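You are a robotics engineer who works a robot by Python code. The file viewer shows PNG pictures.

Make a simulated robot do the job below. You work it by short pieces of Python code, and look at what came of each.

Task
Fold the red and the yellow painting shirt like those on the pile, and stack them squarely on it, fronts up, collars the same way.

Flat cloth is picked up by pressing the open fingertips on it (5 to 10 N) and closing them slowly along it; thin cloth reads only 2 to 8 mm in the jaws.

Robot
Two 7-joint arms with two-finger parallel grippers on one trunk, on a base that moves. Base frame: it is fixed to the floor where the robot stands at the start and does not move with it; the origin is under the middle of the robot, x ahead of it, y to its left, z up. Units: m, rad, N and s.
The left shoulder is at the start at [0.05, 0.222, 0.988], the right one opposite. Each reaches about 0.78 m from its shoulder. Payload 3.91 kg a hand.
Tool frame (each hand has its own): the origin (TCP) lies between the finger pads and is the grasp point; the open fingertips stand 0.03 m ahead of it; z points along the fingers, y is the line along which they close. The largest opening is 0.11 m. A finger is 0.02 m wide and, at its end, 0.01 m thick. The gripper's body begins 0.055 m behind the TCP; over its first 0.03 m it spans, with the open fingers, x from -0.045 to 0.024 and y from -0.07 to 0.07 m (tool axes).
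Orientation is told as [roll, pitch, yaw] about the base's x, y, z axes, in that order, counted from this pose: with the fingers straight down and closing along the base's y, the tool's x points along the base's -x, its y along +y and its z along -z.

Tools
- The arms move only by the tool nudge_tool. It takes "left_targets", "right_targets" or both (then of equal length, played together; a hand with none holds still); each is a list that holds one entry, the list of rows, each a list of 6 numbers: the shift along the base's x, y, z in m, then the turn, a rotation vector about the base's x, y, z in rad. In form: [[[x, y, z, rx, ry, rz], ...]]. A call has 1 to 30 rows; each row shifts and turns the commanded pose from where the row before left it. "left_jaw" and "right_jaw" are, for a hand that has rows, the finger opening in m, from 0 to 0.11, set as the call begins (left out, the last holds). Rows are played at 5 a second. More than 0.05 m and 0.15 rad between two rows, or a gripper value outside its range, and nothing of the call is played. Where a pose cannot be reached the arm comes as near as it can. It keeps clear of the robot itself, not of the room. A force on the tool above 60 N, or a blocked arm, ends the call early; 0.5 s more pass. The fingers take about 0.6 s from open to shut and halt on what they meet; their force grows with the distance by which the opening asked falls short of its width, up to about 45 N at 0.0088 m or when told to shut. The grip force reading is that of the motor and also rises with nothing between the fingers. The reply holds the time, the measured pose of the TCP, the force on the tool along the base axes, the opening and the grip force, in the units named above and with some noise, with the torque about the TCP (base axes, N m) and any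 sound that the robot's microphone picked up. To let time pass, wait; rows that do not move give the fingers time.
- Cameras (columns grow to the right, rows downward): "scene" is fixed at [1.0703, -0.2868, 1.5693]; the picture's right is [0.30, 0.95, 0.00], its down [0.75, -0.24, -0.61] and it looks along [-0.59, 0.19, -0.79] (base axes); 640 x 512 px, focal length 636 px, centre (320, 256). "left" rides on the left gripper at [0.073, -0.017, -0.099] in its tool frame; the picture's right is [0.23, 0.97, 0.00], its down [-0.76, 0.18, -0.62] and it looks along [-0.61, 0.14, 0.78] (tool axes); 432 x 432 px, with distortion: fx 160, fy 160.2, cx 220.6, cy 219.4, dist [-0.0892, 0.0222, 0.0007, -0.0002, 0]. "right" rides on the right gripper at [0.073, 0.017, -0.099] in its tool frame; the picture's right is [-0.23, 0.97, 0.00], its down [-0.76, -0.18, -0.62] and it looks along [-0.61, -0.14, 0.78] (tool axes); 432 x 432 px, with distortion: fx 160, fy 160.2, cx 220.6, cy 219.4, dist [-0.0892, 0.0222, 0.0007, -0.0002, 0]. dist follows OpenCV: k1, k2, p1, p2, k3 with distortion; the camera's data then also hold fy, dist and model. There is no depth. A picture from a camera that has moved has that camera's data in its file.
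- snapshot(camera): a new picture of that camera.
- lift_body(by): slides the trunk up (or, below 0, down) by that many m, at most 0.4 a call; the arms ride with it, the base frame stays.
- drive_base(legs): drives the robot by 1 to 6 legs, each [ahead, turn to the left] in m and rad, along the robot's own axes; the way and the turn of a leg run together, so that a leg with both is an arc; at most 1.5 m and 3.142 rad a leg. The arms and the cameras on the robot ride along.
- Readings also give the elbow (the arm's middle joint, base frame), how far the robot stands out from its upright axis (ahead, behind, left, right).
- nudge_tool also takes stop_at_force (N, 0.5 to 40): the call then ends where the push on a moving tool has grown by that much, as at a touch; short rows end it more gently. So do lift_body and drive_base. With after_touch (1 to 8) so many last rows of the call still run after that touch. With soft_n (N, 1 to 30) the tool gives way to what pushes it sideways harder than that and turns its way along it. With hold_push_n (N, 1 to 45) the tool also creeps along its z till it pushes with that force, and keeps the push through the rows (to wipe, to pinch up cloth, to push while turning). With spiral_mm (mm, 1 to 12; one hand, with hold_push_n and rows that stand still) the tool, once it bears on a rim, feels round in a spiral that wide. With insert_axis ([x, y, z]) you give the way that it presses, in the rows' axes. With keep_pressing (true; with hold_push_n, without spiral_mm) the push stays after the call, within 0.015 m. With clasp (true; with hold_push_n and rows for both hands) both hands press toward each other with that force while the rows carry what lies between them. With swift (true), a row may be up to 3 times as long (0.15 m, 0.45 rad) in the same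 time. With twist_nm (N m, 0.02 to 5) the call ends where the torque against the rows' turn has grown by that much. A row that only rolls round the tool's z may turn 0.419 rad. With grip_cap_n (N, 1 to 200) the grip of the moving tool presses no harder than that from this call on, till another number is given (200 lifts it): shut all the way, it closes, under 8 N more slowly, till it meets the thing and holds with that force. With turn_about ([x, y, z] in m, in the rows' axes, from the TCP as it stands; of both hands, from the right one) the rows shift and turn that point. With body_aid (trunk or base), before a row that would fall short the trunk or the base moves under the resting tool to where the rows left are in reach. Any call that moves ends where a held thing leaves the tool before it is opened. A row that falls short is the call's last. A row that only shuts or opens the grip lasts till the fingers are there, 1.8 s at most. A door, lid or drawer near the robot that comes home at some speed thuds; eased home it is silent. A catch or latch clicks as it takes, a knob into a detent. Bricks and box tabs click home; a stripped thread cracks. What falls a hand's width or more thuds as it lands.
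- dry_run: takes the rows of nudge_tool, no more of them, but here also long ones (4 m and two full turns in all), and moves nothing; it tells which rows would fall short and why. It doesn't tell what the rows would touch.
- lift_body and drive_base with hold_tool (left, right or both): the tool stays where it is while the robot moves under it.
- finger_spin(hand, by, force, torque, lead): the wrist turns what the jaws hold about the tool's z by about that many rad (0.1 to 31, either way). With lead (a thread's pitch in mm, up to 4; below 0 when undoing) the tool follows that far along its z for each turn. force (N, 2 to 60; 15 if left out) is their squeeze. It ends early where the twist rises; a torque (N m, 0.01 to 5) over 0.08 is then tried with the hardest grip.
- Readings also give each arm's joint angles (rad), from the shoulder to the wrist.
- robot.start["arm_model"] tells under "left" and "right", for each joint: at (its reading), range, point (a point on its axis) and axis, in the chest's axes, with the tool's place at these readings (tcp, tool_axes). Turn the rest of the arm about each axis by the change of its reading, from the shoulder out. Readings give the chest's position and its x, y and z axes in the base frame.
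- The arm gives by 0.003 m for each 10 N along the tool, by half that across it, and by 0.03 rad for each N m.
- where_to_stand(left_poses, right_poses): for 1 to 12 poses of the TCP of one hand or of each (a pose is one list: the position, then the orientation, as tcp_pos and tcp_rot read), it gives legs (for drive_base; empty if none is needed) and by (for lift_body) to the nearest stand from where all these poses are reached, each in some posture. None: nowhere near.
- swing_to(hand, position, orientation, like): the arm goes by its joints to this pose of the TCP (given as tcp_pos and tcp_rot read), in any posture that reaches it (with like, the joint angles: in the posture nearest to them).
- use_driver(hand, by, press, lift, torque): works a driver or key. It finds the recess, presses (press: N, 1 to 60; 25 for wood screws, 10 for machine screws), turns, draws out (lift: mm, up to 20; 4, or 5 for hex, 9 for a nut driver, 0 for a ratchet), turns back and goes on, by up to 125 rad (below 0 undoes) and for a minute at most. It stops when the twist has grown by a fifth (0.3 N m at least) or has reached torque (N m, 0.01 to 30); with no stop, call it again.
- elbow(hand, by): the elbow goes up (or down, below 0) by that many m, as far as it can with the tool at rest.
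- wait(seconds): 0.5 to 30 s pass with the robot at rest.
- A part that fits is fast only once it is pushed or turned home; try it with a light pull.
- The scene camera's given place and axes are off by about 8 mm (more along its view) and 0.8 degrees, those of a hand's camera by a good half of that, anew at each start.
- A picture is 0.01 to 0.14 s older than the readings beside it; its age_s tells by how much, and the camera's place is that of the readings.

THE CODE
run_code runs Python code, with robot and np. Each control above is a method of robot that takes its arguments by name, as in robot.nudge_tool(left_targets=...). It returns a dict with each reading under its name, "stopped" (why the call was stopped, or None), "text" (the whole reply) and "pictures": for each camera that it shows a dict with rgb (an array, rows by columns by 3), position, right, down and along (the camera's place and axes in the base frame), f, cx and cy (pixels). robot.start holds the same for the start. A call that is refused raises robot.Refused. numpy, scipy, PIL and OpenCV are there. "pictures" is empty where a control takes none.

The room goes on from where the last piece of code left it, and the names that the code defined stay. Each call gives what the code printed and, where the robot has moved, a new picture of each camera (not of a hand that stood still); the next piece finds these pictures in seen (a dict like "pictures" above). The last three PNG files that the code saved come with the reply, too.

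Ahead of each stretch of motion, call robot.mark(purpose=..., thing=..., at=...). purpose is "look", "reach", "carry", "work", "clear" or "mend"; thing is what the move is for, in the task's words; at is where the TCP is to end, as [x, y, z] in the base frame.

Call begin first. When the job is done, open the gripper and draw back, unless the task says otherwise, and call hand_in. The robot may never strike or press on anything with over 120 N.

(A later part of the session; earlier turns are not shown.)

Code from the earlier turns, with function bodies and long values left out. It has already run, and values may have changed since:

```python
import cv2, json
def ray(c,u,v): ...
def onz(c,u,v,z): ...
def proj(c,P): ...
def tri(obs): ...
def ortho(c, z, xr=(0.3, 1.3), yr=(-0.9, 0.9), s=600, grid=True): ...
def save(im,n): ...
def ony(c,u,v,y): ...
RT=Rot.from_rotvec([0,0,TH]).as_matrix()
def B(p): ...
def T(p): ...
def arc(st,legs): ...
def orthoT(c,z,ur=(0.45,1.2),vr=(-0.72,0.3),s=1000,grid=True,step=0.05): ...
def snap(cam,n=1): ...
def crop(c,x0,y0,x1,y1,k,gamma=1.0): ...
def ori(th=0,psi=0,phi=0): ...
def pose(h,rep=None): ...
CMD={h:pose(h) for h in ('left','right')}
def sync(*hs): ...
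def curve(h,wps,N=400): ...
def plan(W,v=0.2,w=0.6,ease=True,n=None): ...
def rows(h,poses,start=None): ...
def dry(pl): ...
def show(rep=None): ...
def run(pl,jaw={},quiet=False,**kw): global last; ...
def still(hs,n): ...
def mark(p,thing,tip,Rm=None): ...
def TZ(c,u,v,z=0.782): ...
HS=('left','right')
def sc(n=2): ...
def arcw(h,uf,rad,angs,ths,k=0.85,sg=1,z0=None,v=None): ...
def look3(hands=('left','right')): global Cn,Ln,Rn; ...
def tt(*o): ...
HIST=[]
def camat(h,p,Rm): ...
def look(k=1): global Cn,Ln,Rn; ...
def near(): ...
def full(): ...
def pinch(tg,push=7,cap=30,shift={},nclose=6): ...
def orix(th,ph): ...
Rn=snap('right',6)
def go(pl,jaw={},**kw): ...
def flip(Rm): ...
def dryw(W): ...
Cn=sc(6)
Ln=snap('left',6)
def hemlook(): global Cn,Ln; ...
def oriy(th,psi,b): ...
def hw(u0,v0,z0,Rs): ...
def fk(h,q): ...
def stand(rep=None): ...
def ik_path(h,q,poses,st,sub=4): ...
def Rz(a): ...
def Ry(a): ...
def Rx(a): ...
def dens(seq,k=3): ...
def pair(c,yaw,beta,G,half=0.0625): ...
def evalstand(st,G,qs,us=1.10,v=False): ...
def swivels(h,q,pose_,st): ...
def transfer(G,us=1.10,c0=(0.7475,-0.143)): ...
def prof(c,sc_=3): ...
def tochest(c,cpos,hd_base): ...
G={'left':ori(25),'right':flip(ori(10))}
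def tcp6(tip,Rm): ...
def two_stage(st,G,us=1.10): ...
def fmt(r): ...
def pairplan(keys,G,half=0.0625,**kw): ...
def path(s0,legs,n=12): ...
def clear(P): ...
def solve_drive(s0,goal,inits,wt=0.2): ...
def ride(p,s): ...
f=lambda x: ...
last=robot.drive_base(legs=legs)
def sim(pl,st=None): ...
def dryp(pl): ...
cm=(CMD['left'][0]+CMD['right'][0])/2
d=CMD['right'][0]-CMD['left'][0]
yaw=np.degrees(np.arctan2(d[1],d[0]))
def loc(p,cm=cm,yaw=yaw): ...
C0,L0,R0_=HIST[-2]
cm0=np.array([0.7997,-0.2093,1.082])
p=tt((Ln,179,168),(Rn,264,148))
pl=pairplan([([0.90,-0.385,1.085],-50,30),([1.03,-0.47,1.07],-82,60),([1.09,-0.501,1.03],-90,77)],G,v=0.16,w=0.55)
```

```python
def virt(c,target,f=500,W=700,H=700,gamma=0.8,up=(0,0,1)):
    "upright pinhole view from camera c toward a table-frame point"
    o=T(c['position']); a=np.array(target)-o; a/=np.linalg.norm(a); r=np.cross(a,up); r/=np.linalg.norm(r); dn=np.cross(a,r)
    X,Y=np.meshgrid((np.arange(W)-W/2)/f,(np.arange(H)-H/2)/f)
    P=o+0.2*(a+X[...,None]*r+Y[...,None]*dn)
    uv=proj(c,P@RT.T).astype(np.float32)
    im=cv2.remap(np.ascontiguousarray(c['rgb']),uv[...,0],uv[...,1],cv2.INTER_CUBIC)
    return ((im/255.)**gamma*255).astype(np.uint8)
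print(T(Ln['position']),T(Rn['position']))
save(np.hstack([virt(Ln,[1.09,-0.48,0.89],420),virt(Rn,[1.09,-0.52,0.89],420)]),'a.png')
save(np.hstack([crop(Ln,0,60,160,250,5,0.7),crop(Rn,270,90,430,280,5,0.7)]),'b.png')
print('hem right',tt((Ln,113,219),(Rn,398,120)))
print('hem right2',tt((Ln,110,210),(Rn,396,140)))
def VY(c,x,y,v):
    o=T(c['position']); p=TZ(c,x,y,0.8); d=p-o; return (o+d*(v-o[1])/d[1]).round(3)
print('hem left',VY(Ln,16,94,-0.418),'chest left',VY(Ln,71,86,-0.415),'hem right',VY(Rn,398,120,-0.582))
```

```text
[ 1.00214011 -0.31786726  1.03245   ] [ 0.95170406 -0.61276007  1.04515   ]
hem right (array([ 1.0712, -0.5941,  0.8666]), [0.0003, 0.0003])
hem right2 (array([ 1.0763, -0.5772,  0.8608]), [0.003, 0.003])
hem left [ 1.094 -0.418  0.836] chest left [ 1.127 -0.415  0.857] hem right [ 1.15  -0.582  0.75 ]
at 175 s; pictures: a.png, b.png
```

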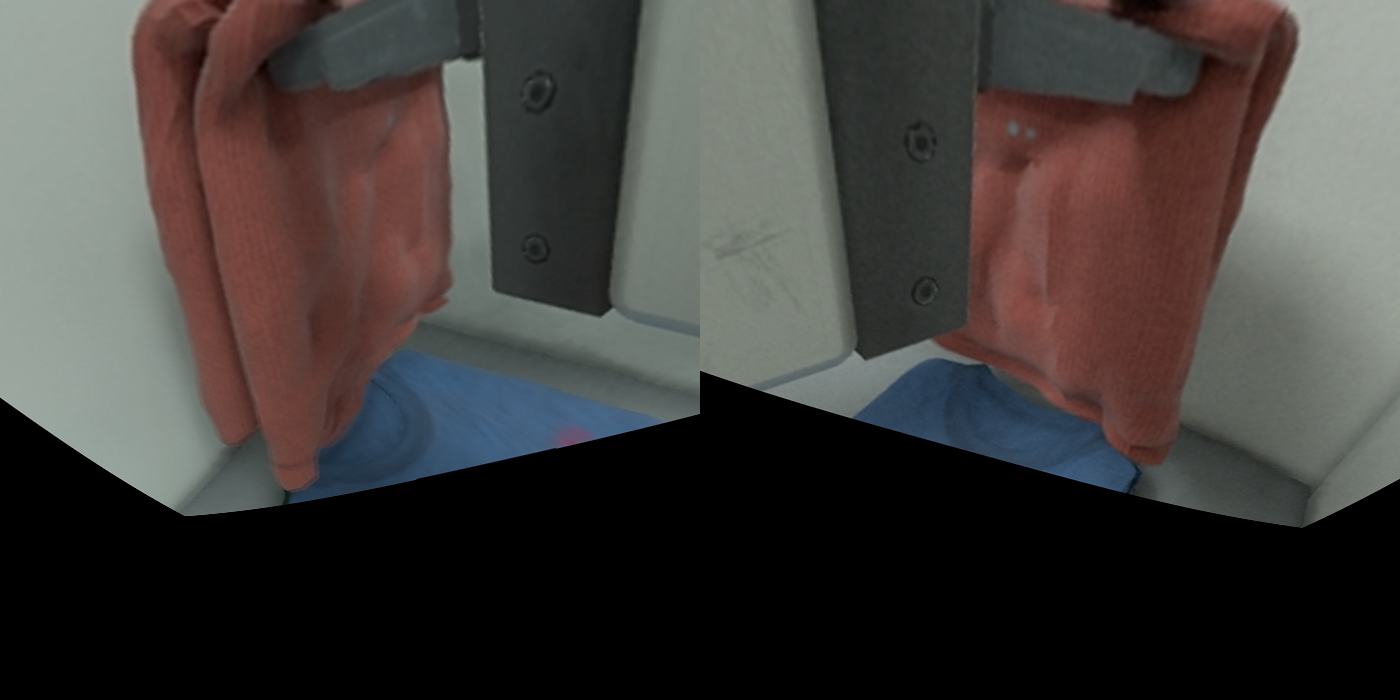

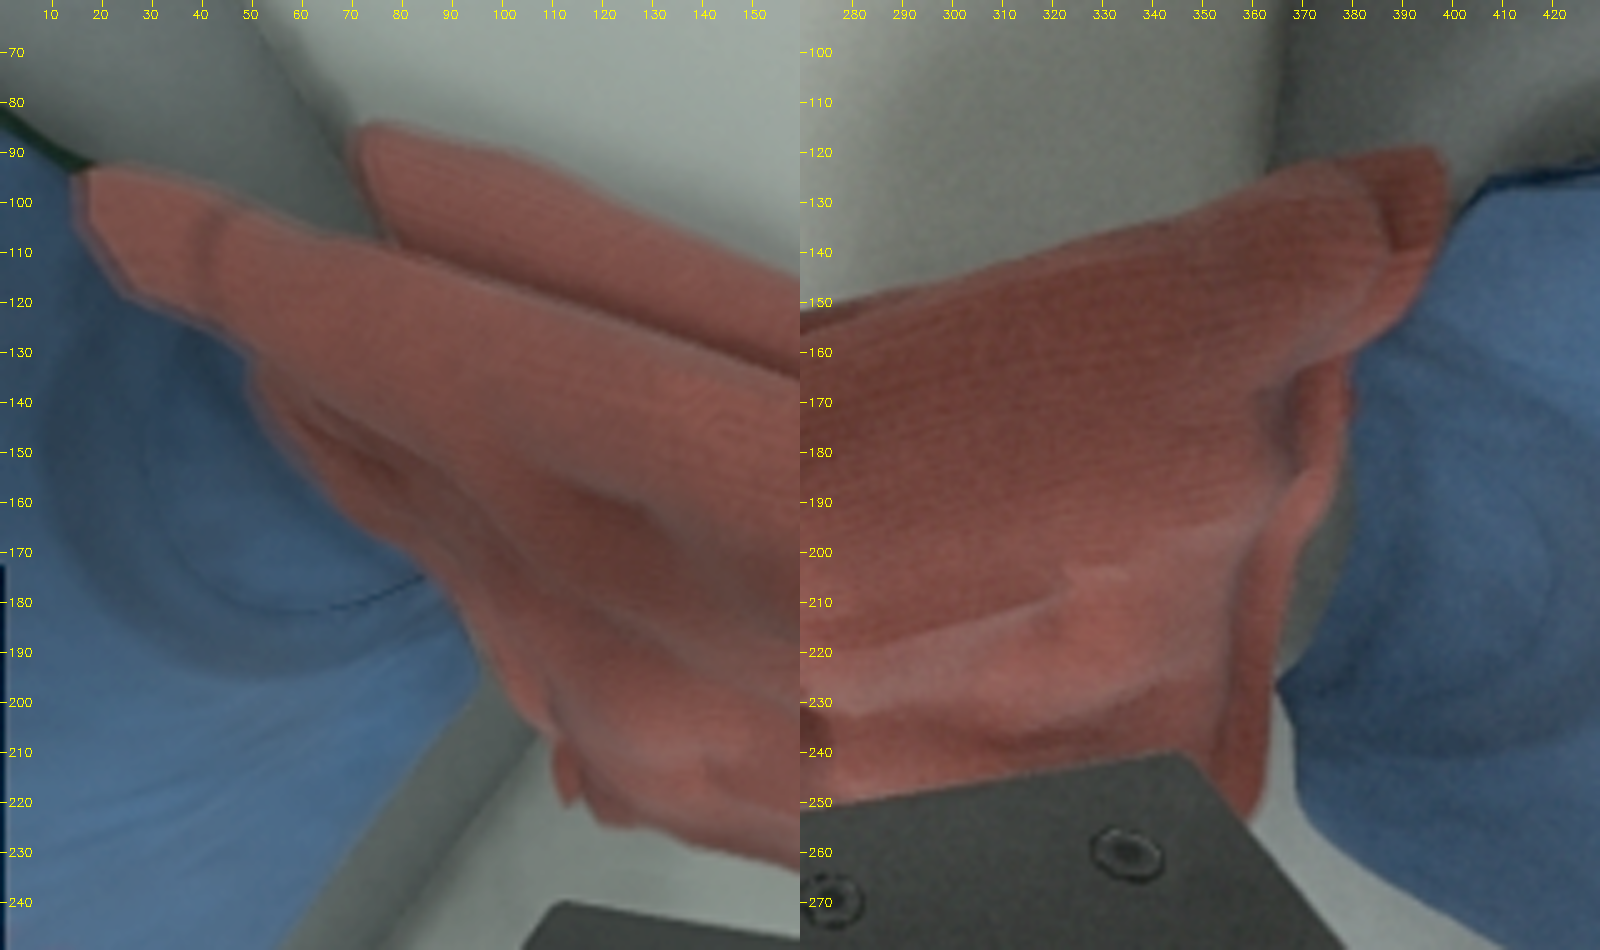

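```python
full_keys=[([1.089,-0.501,1.000],-90,76),([1.074,-0.501,0.974],-90,72),([1.045,-0.501,0.943],-90,64),([0.99,-0.501,0.885],-90,48),([0.935,-0.501,0.83],-90,30),([0.925,-0.501,0.822],-90,25),([0.87,-0.501,0.83],-90,10)]
pl=pairplan(full_keys,G,v=0.1,w=0.5); o=sim(pl); print(dryp(pl)[:300])
pl=pairplan(full_keys[:3],G,v=0.08,w=0.4)
go(pl)
look(); save(np.hstack([virt(Ln,[1.07,-0.48,0.87],420),virt(Rn,[1.07,-0.52,0.87],420)]),'a.png')
```

```text
left max err 0.0003 elbow v min -0.141 z min 1.05 q end [ 1.49 -0.07 -1.63  0.94  1.52 -1.01 -0.36]
right max err 0.0002 elbow v min -0.61 z min 1.086 q end [ 1.75  0.57 -2.03  1.23 -1.54  1.2   2.02]
every row is in reach
left tip [ 1.0444 -0.4386  0.9427] err [-0.6 -0.1 -0.3] rot err 0.006 F [1.7 0.2 0.9] gap 0.0073 grip 33.5 elb [ 0.713 -0.106  1.086] q [ 1.62 -0.18 -1.96  0.72  0.74 -0.6  -0.02]
right tip [ 1.0445 -0.564   0.9433] err [-0.5 -0.5  0.3] rot err 0.005 F [ 0.5  2.2 -1.4] gap 0.0075 grip 30.4 elb [ 0.572 -0.601  1.064] q [ 1.52  0.55 -1.62  1.11 -2.48  0.61  2.53]
t 177.3 chest [ 0.348 -0.178  1.079] stopped: None ["left joints allow a turn about the tool's z of: [3.142, -3.84]", "right joints allow a turn about the tool's z of: [1.222, -6.283]", 'stops so far: 1']
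at 178 s; pictures: scene, right, left, a.png
```

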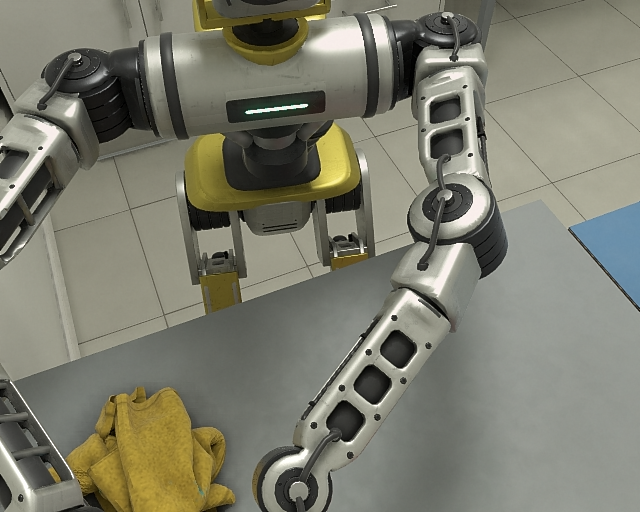

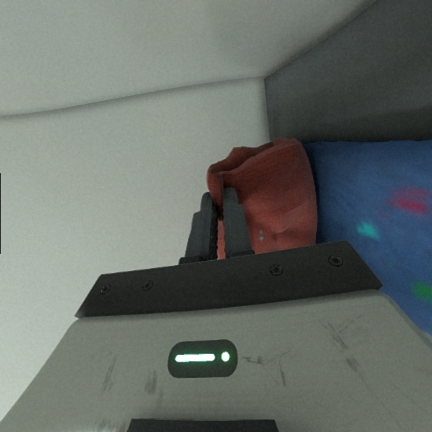

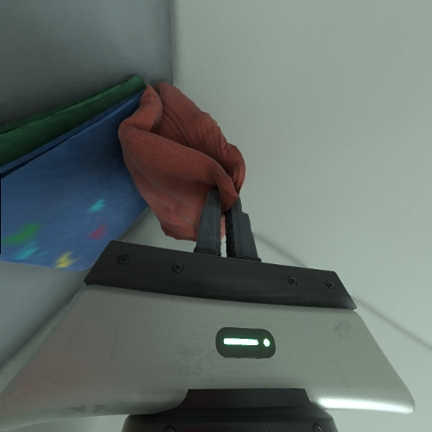

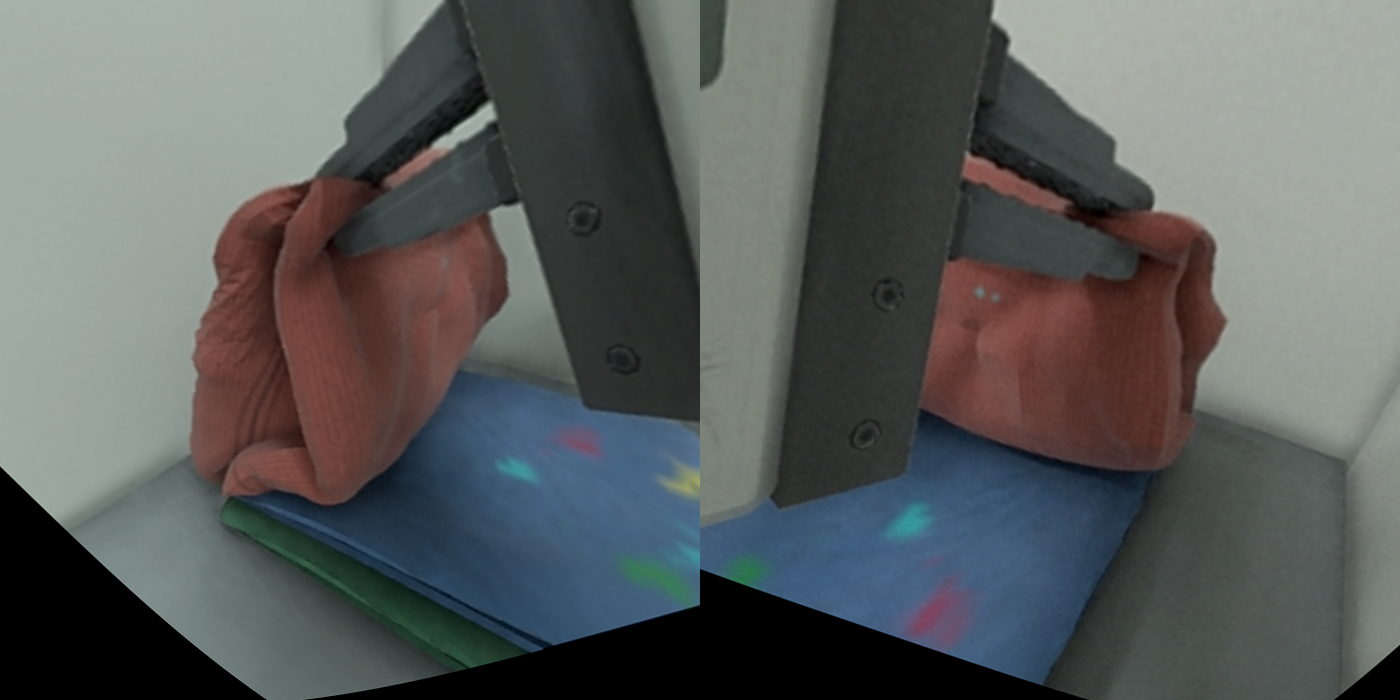

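```python
print('corner',TZ(Rn,265,77,0.78).round(3),'side',TZ(Rn,320,42,0.78).round(3),TZ(Rn,375,3,0.78).round(3))
print('far wall L',TZ(Ln,172,80,0.78).round(3),TZ(Ln,171,20,0.78).round(3))
print(last['text'])
q=last['right_joint angles']; c,hd=stand()
p,Rt,ax,pt=fk('right',q); print('elbow axis',(Rz(hd)@ax[3]).round(2),'elbow pt',(Rz(hd)@pt[3]+c).round(3),'shoulder',(Rz(hd)@pt[1]+c).round(3),'wrist',(Rz(hd)@pt[5]+c).round(3))
rest=full_keys[3:]
pl=pairplan(rest,G,v=0.1,w=0.5); o=sim(pl); print(np.array([x[1] for x in o['right']]).round(3))
for qq,e in swivels('right',q,CMD['right'],stand())[::2]: print(e.round(3),qq.round(2))
save(np.hstack([crop(Ln,100,60,260,250,5,0.7),crop(Rn,190,60,350,250,5,0.7)]),'b.png')
```

```text
corner [ 1.17  -0.682  0.78 ] side [ 1.075 -0.681  0.78 ] [ 1.031 -0.679  0.78 ]
far wall L [ 1.172 -0.436  0.78 ] [ 1.176 -0.378  0.78 ]
clock: 177.3
left_tcp_pos: [1.0557, -0.3272, 0.9546]
left_tcp_rot: [1.157, -0.181, -1.871]
left_wrist_force: [1.7, 0.4, 0.9]
left_moment: [0.38, -0.01, -0.3]
left_finger_gap: 0.0073
left_finger_force: 33.5
left_joint angles: [1.62, -0.175, -1.957, 0.717, 0.74, -0.6, -0.019]
left_elbow: [0.72, -0.038, 1.086]
right_tcp_pos: [1.0664, -0.4597, 0.9562]
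right_tcp_rot: [-1.126, 0.073, 1.511]
right_wrist_force: [0.3, 2.2, -1.4]
right_moment: [-0.15, -0.46, -0.23]
right_finger_gap: 0.0075
right_finger_force: 30.4
right_joint angles: [1.518, 0.552, -1.623, 1.11, -2.475, 0.611, 2.532]
right_elbow: [0.626, -0.544, 1.064]
left joints allow a turn about the tool's z of: [3.142, -3.84]
right joints allow a turn about the tool's z of: [1.222, -6.283]
trunk travel left (down, up): [-0.32, 0.162]
robot x, y, heading: [0.3616, -0.146, -0.133]
stands out: [0.77, 0.29, 0.29, 0.42]
chest position: [0.3633, -0.1444, 1.0788]
chest axes: [[0.9912, -0.1325, 0.0], [0.1325, 0.9912, 0.0001], [0.0, -0.0001, 1.0]]
stops so far: 1
elbow axis [0.09 0.03 1.  ] elbow pt [ 0.572 -0.601  1.064] shoulder [ 0.346 -0.406  1.079] wrist [ 0.849 -0.527  1.037]
left max err 0.0003 elbow v min -0.104 z min 1.055 q end [ 1.5  -0.08 -1.66  0.94  1.55 -1.   -0.36]
right max err 0.0002 elbow v min -0.618 z min 1.065 q end [ 1.6   0.61 -1.74  1.23 -1.73  1.34  2.01]
[[ 0.57  -0.603  1.065]
 [ 0.567 -0.607  1.067]
 [ 0.563 -0.611  1.068]
 [ 0.56  -0.615  1.069]
 [ 0.557 -0.617  1.07 ]
 [ 0.556 -0.618  1.07 ]
 [ 0.556 -0.618  1.069]
 [ 0.556 -0.618  1.068]
 [ 0.56  -0.614  1.067]
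 [ 0.564 -0.61   1.07 ]
 [ 0.564 -0.61   1.075]
 [ 0.562 -0.612  1.079]
 [ 0.56  -0.614  1.082]]
[ 0.583 -0.579  1.133] [ 1.81  0.45 -2.23  1.11 -2.4   0.43  2.97]
[ 0.579 -0.589  1.115] [ 1.74  0.49 -2.06  1.11 -2.4   0.48  2.83]
[ 0.576 -0.596  1.095] [ 1.66  0.52 -1.89  1.11 -2.42  0.54  2.71]
[ 0.574 -0.599  1.075] [ 1.57  0.54 -1.71  1.11 -2.46  0.59  2.59]
[ 0.572 -0.6    1.054] [ 1.47  0.55 -1.53  1.11 -2.49  0.64  2.48]
[ 0.571 -0.597  1.033] [ 1.38  0.54 -1.35  1.11 -2.54  0.69  2.37]
[ 0.57  -0.591  1.012] [ 1.29  0.51 -1.17  1.11 -2.59  0.74  2.26]
[ 0.571 -0.582  0.992] [ 1.21  0.47 -0.99  1.11 -2.65  0.78  2.15]
[ 0.572 -0.569  0.973] [ 1.13  0.42 -0.82  1.11 -2.71  0.82  2.04]
[ 0.575 -0.553  0.956] [ 1.07  0.35 -0.65  1.11 -2.78  0.85  1.92]
at 178 s; pictures: b.png
```

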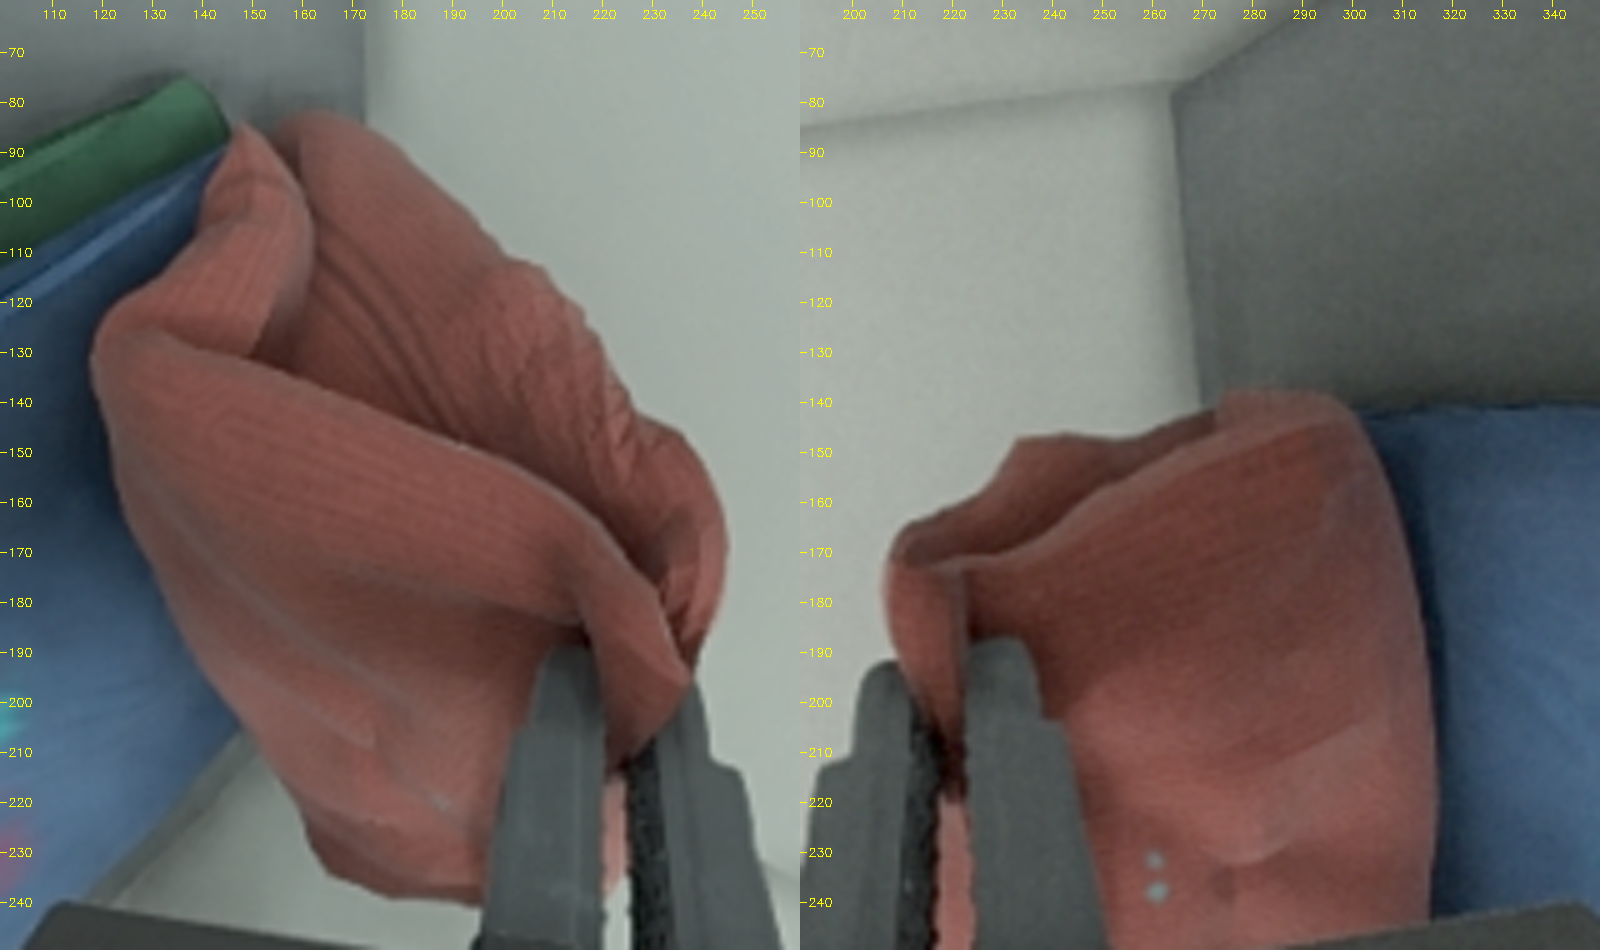

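```python
def pairplan2(keys,G,half=0.0625,**kw):
    W={h:[] for h in HS}
    for c,yaw,bl,br in keys:
        W['left'].append(pair(c,yaw,bl,G,half)['left']); W['right'].append(pair(c,yaw,br,G,half)['right'])
    return plan(W,**kw)
for bs in [((52,50),(38,34),(22,18),(16,12),(5,0)),((54,48),(40,30),(22,12),(16,8),(5,-5)),((50,50),(34,34),(15,15),(10,10),(0,0))]:
    cs=[[1.018,-0.501,0.914],[0.985,-0.501,0.882],[0.935,-0.501,0.836],[0.92,-0.501,0.824],[0.87,-0.501,0.83]]
    keys=[(c,-90,*b) for c,b in zip(cs,bs)]
    pl=pairplan2(keys,G,v=0.08,w=0.5); o=sim(pl); print(np.array([x[1][1] for x in o['right']]).round(3)); print(dryp(pl)[:300])
```

```text
left max err 0.0002 elbow v min -0.105 z min 1.05 q end [ 1.48 -0.11 -1.6   0.82  1.63 -1.06 -0.46]
right max err 0.0003 elbow v min -0.601 z min 1.068 q end [ 1.58  0.46 -1.73  0.96 -1.65  1.5   1.85]
[-0.6   -0.601 -0.599 -0.596 -0.592 -0.588 -0.587 -0.586 -0.584 -0.582 -0.575 -0.575 -0.576 -0.579 -0.58 ]
every row is in reach
left max err 0.0003 elbow v min -0.105 z min 1.05 q end [ 1.48 -0.11 -1.6   0.82  1.63 -1.06 -0.46]
right max err 0.0003 elbow v min -0.6 z min 1.069 q end [ 1.57  0.37 -1.72  0.79 -1.62  1.58  1.75]
[-0.6   -0.599 -0.596 -0.592 -0.586 -0.579 -0.573 -0.569 -0.565 -0.561 -0.556 -0.556 -0.554 -0.554 -0.556 -0.557]
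every row is in reach
left max err 0.0002 elbow v min -0.124 z min 1.047 q end [ 1.46 -0.16 -1.54  0.67  1.69 -1.14 -0.56]
right max err 0.0003 elbow v min -0.601 z min 1.068 q end [ 1.58  0.46 -1.72  0.96 -1.65  1.5   1.85]
[-0.6   -0.601 -0.599 -0.596 -0.592 -0.588 -0.584 -0.58  -0.576 -0.57  -0.566 -0.568 -0.573 -0.578 -0.581]
every row is in reach
at 180 s; pictures: scene
```

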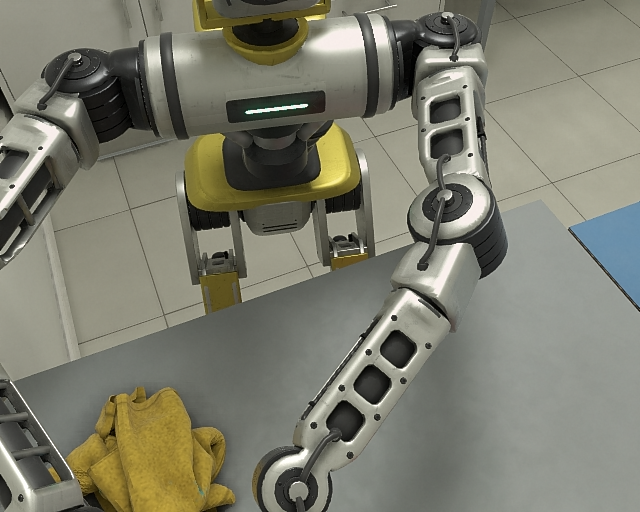

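```python
keys=[([1.018,-0.501,0.914],-90,53,50),([0.985,-0.501,0.882],-90,40,37),([0.958,-0.501,0.858],-90,32,29)]
pl=pairplan2(keys,G,v=0.08,w=0.45); o=sim(pl)
go(pl)
look(); save(np.hstack([virt(Ln,[1.03,-0.48,0.83],480),virt(Rn,[1.03,-0.52,0.83],480)]),'a.png')
```

```text
left max err 0.0001 elbow v min -0.105 z min 1.07 q end [ 1.55 -0.12 -1.77  0.82  1.31 -0.81 -0.36]
right max err 0.0003 elbow v min -0.6 z min 1.068 q end [ 1.58  0.54 -1.7   1.09 -1.88  1.06  2.06]
left tip [ 0.9584 -0.4381  0.8578] err [ 0.4  0.4 -0.2] rot err 0.001 F [2.1 0.2 0.8] gap 0.007 grip 32.3 elb [ 0.721 -0.092  1.07 ] q [ 1.56 -0.12 -1.78  0.82  1.32 -0.8  -0.36]
right tip [ 0.9578 -0.5639  0.8586] err [-0.2 -0.4  0.6] rot err 0.003 F [ 0.3  1.7 -1.6] gap 0.0073 grip 29.0 elb [ 0.575 -0.598  1.074] q [ 1.57  0.54 -1.67  1.09 -1.89  1.08  2.05]
t 182.5 chest [ 0.348 -0.178  1.077] stopped: None ["left joints allow a turn about the tool's z of: [2.618, -3.491]", "right joints allow a turn about the tool's z of: [1.047, -5.061]", 'stops so far: 1']
at 183 s; pictures: scene, right, left, a.png
```

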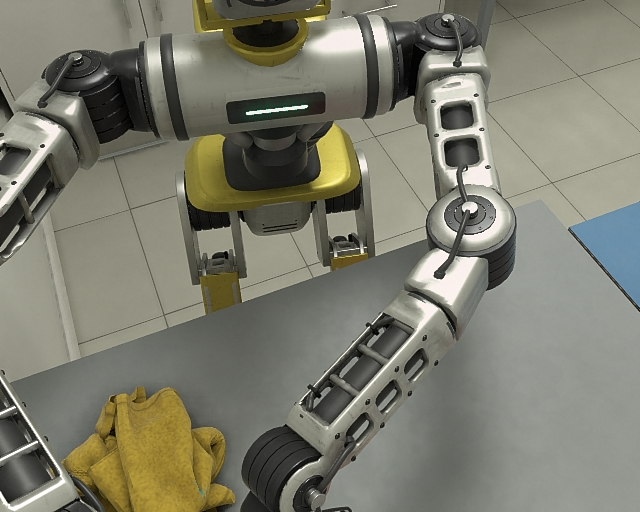

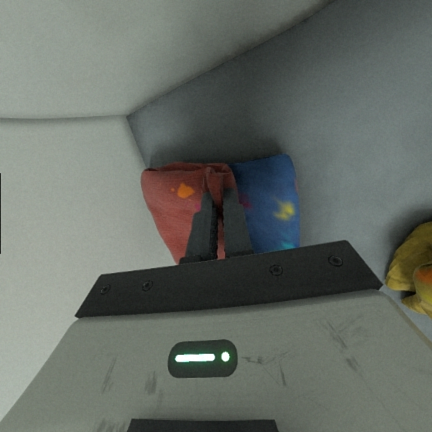

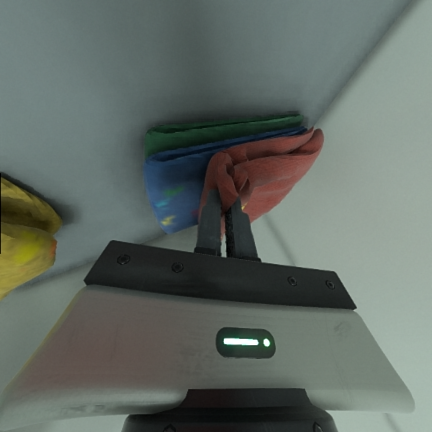

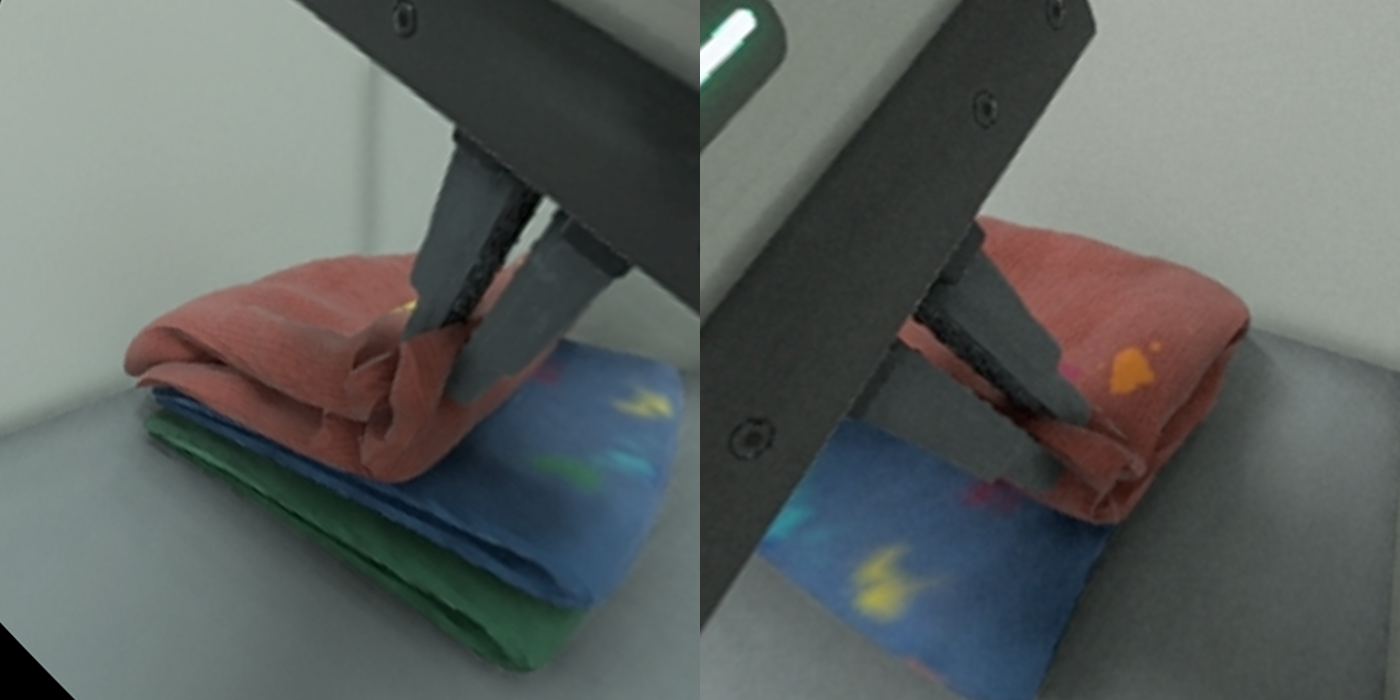

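```python
L3=snap('left',4);R3=snap('right',4)
save(np.hstack([virt(L3,[1.05,-0.43,0.83],1100,900,700),virt(R3,[1.05,-0.56,0.83],1100,900,700)]),'a.png')
save(np.hstack([orthoT(c,0.83,(0.88,1.17),(-0.63,-0.37),2400,step=0.025) for c in (L3,R3)]),'b.png')
for nm,xy in [('far loop',(324,135)),('hem tip',(313,128)),('blue corner',(306,129)),('loop start',(305,143))]: print(nm,VY(L3,*xy,-0.412))
```

```text
far loop [ 1.113 -0.412  0.83 ]
hem tip [ 1.105 -0.412  0.816]
blue corner [ 1.091 -0.412  0.816]
loop start [ 1.069 -0.412  0.838]
at 183 s; pictures: a.png, b.png
```

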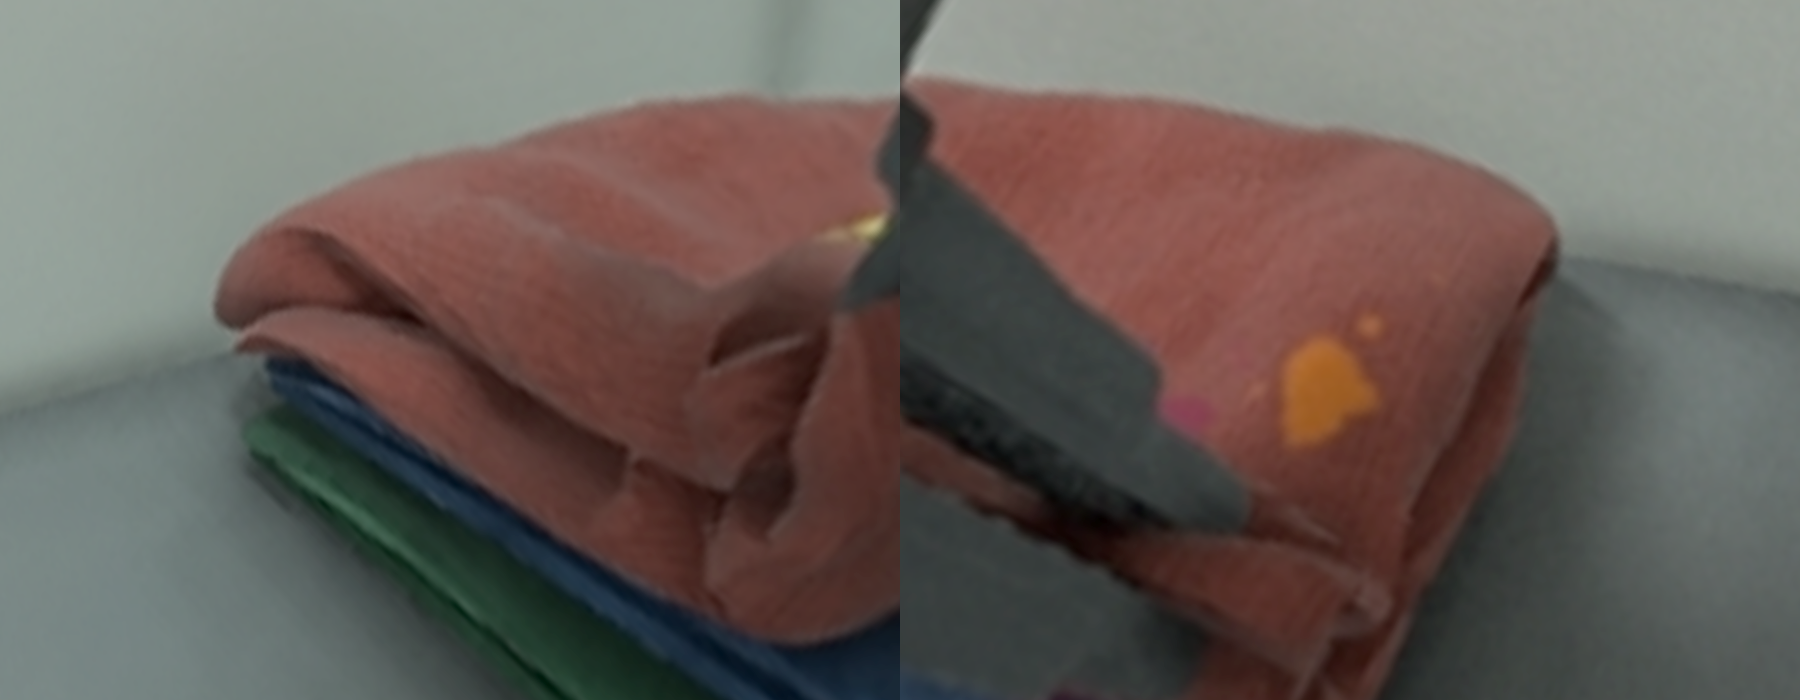

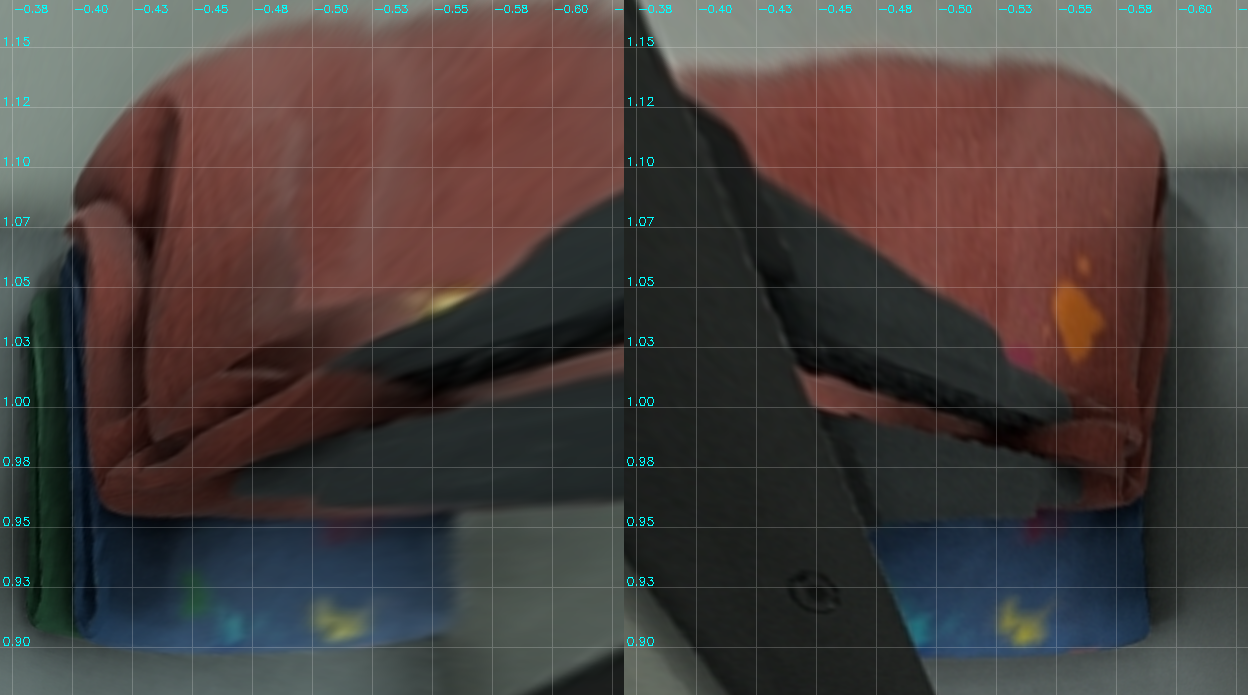

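```python
keys=[([0.955,-0.501,0.91],-90,30,27),([0.945,-0.501,0.955],-90,26,23),([0.925,-0.501,0.975],-90,22,18)]
pl=pairplan2(keys,G,v=0.08,w=0.45); o=sim(pl)
mark('mend','red shirt (collar tucked under)',*pl['left'][-1])
go(pl)
look(); save(np.hstack([virt(Ln,[0.98,-0.48,0.87],480),virt(Rn,[0.98,-0.52,0.87],480)]),'a.png')
```

```text
left max err 0.0002 elbow v min -0.095 z min 1.075 q end [ 1.75 -0.12 -1.6   0.8   1.58 -1.11 -0.48]
right max err 0.0001 elbow v min -0.598 z min 1.078 q end [ 1.79  0.48 -1.61  0.98 -1.7   1.47  1.87]
left tip [ 0.925  -0.4378  0.9747] err [ 0.   0.7 -0.3] rot err 0.004 F [1.5 0.1 0.5] gap 0.007 grip 32.4 elb [ 0.716 -0.091  1.13 ] q [ 1.75 -0.12 -1.6   0.8   1.58 -1.11 -0.48]
right tip [ 0.9252 -0.5638  0.9754] err [ 0.2 -0.3  0.4] rot err 0.005 F [ 0.3  1.5 -2. ] gap 0.0073 grip 28.3 elb [ 0.578 -0.585  1.138] q [ 1.8   0.48 -1.64  0.99 -1.68  1.46  1.87]
t 185.7 chest [ 0.348 -0.178  1.078] stopped: None ["left joints allow a turn about the tool's z of: [2.443, -3.491]", "right joints allow a turn about the tool's z of: [1.047, -4.887]", 'stops so far: 1']
at 186 s; pictures: scene, right, left, a.png
```

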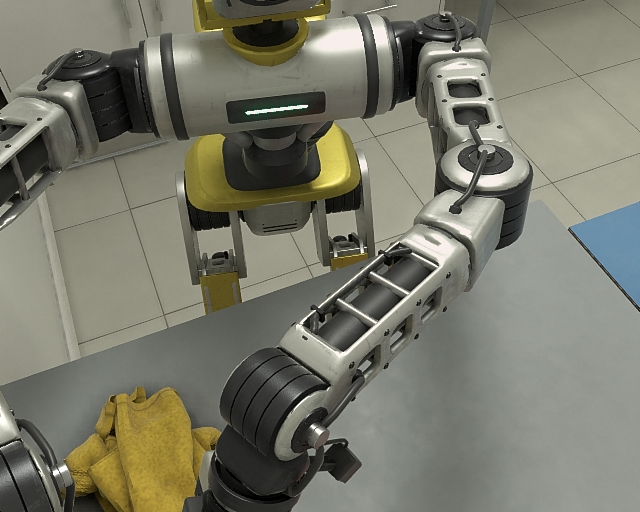

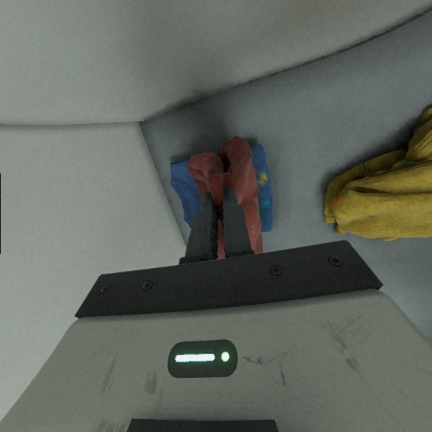

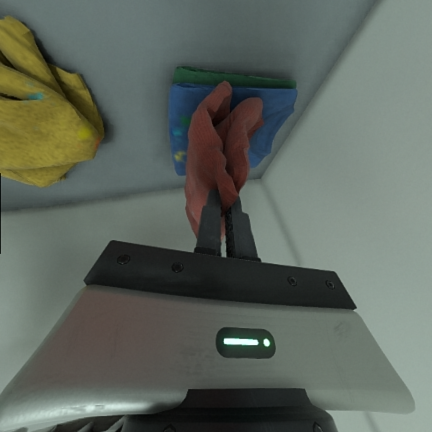

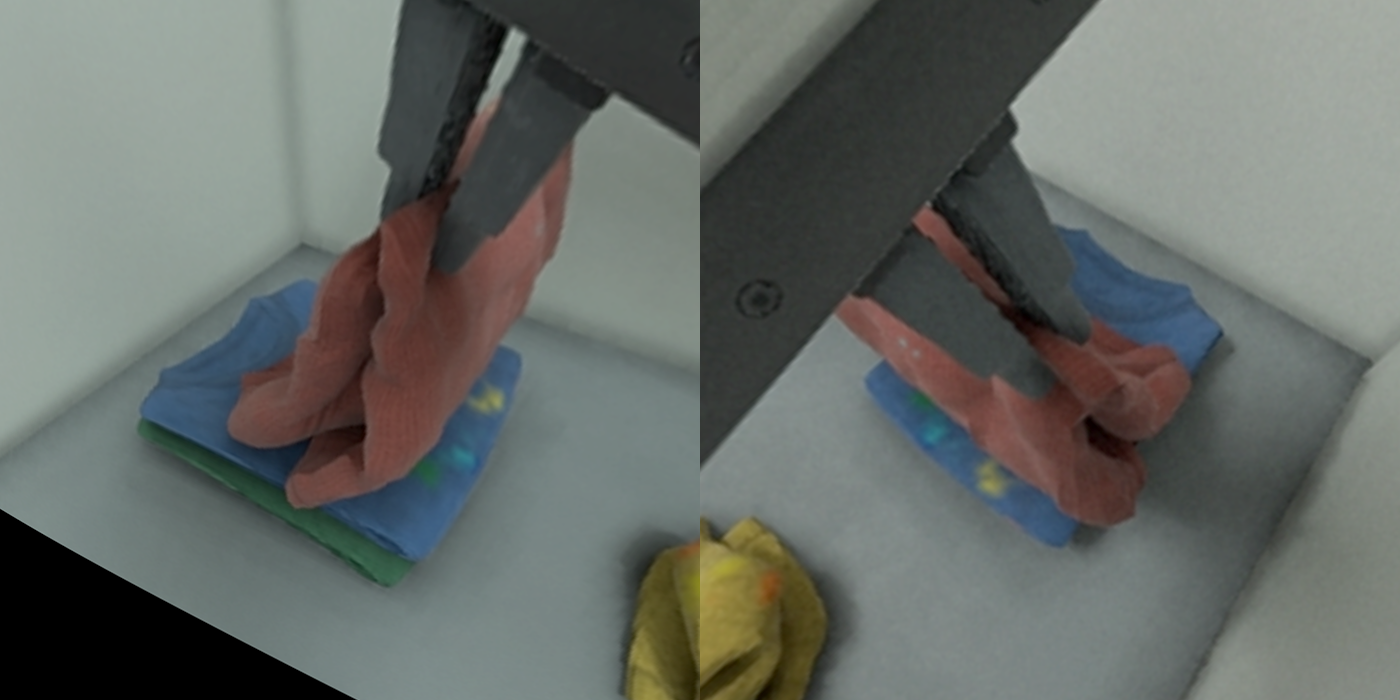

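```python
L3=snap('left',6);R3=snap('right',6)
save(np.hstack([crop(L3,180,70,280,190,8,0.7),crop(R3,170,120,270,240,8,0.7)]),'a.png')
for nm,xy in [('chest end',(255,98)),('chest bulge',(263,120)),('hem tip',(226,82)),('hem knee',(192,125))]: print(nm,VY(L3,*xy,-0.412))
print(T(L3['position']),T(R3['position']))
```

```text
chest end [ 1.002 -0.412  0.852]
chest bulge [ 0.993 -0.412  0.898]
hem tip [ 0.973 -0.412  0.818]
hem knee [ 0.91  -0.412  0.909]
[ 0.87722448 -0.31735081  1.0479    ] [ 0.86683573 -0.61259879  1.1026    ]
at 186 s; pictures: a.png
```

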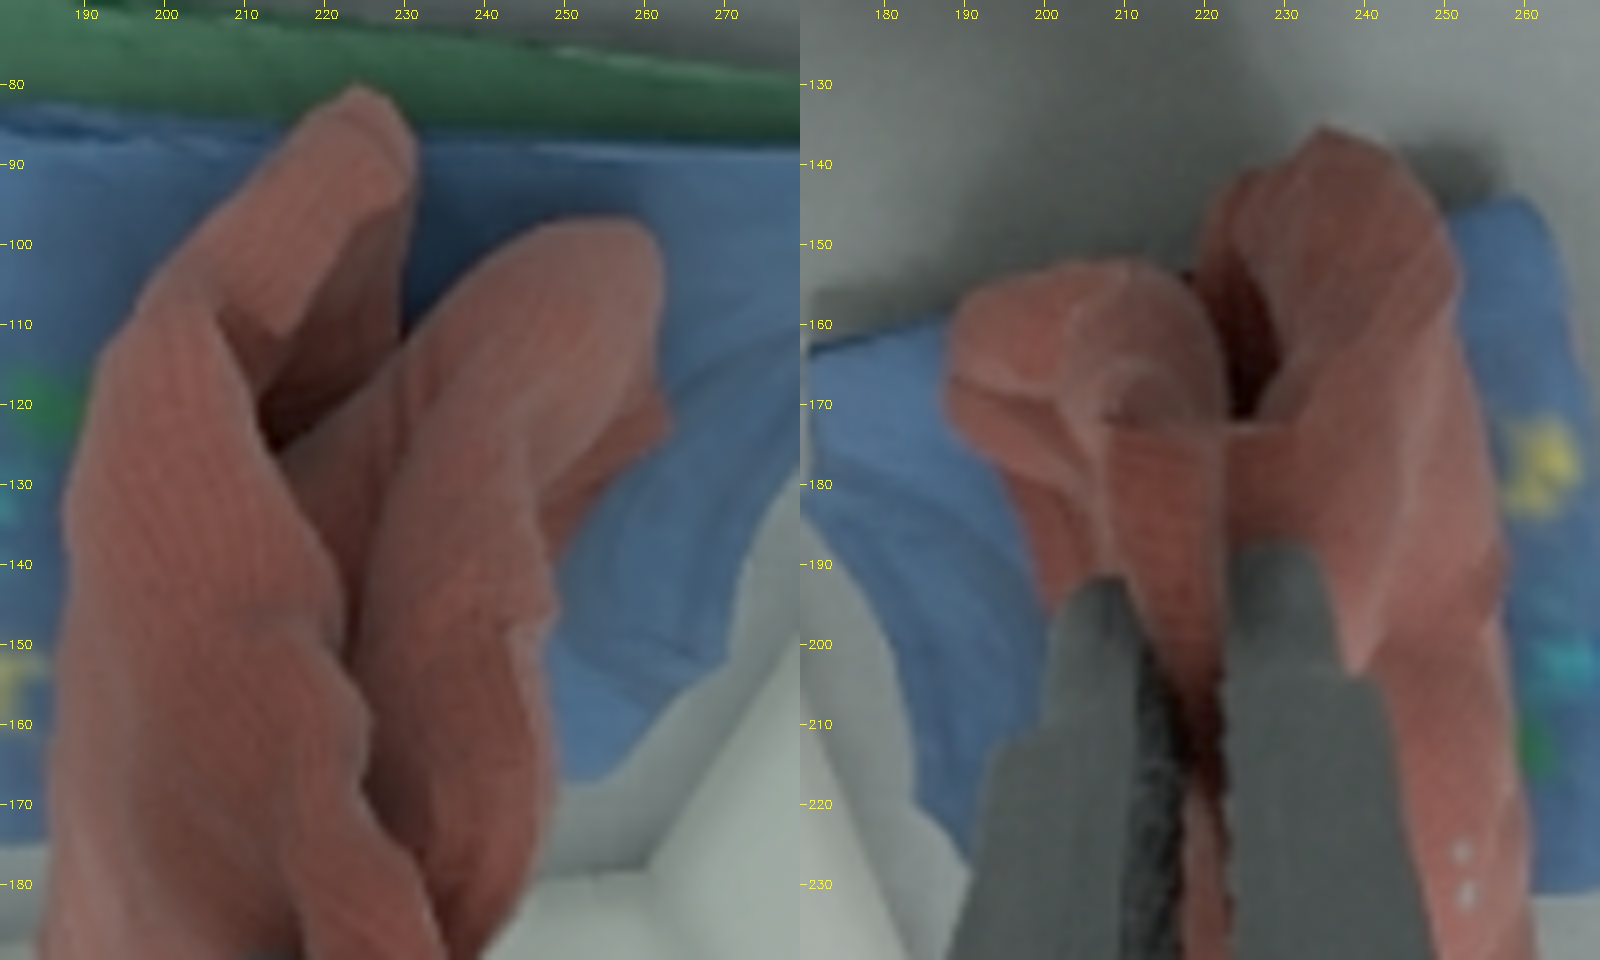

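```python
keys=[([0.93,-0.501,1.05],-90,24,22)]
pl=pairplan2(keys,G,v=0.2,w=0.45); o=sim(pl)
mark('mend','red shirt (collar tucked under)',*pl['left'][-1])
go(pl)
look();L3=snap('left',4);R3=snap('right',4)
save(np.hstack([crop(L3,170,60,290,200,7,0.7),crop(R3,160,110,280,250,7,0.7)]),'a.png')
save(np.hstack([virt(L3,[0.96,-0.46,0.93],600),virt(R3,[0.96,-0.54,0.93],600)]),'b.png')
```

```text
left max err 0.0 elbow v min -0.109 z min 1.14 q end [ 1.87 -0.19 -1.53  0.63  1.63 -1.21 -0.58]
right max err 0.0003 elbow v min -0.582 z min 1.146 q end [ 1.91  0.45 -1.6   0.9  -1.66  1.52  1.82]
left tip [ 0.9299 -0.4375  1.0503] err [-0.1  1.   0.3] rot err 0.004 F [ 0.5  2.3 -0.2] gap 0.007 grip 32.8 elb [ 0.7   -0.107  1.162] q [ 1.86 -0.18 -1.51  0.64  1.61 -1.22 -0.58]
right tip [ 0.9303 -0.5633  1.0505] err [0.3 0.2 0.5] rot err 0.005 F [ 0.   2.4 -2.7] gap 0.0073 grip 28.4 elb [ 0.576 -0.572  1.169] q [ 1.91  0.44 -1.6   0.9  -1.67  1.52  1.82]
t 186.8 chest [ 0.348 -0.178  1.078] stopped: None ["left joints allow a turn about the tool's z of: [2.269, -3.491]", "right joints allow a turn about the tool's z of: [1.222, -4.712]", 'stops so far: 1']
at 188 s; pictures: scene, right, left, a.png, b.png
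```

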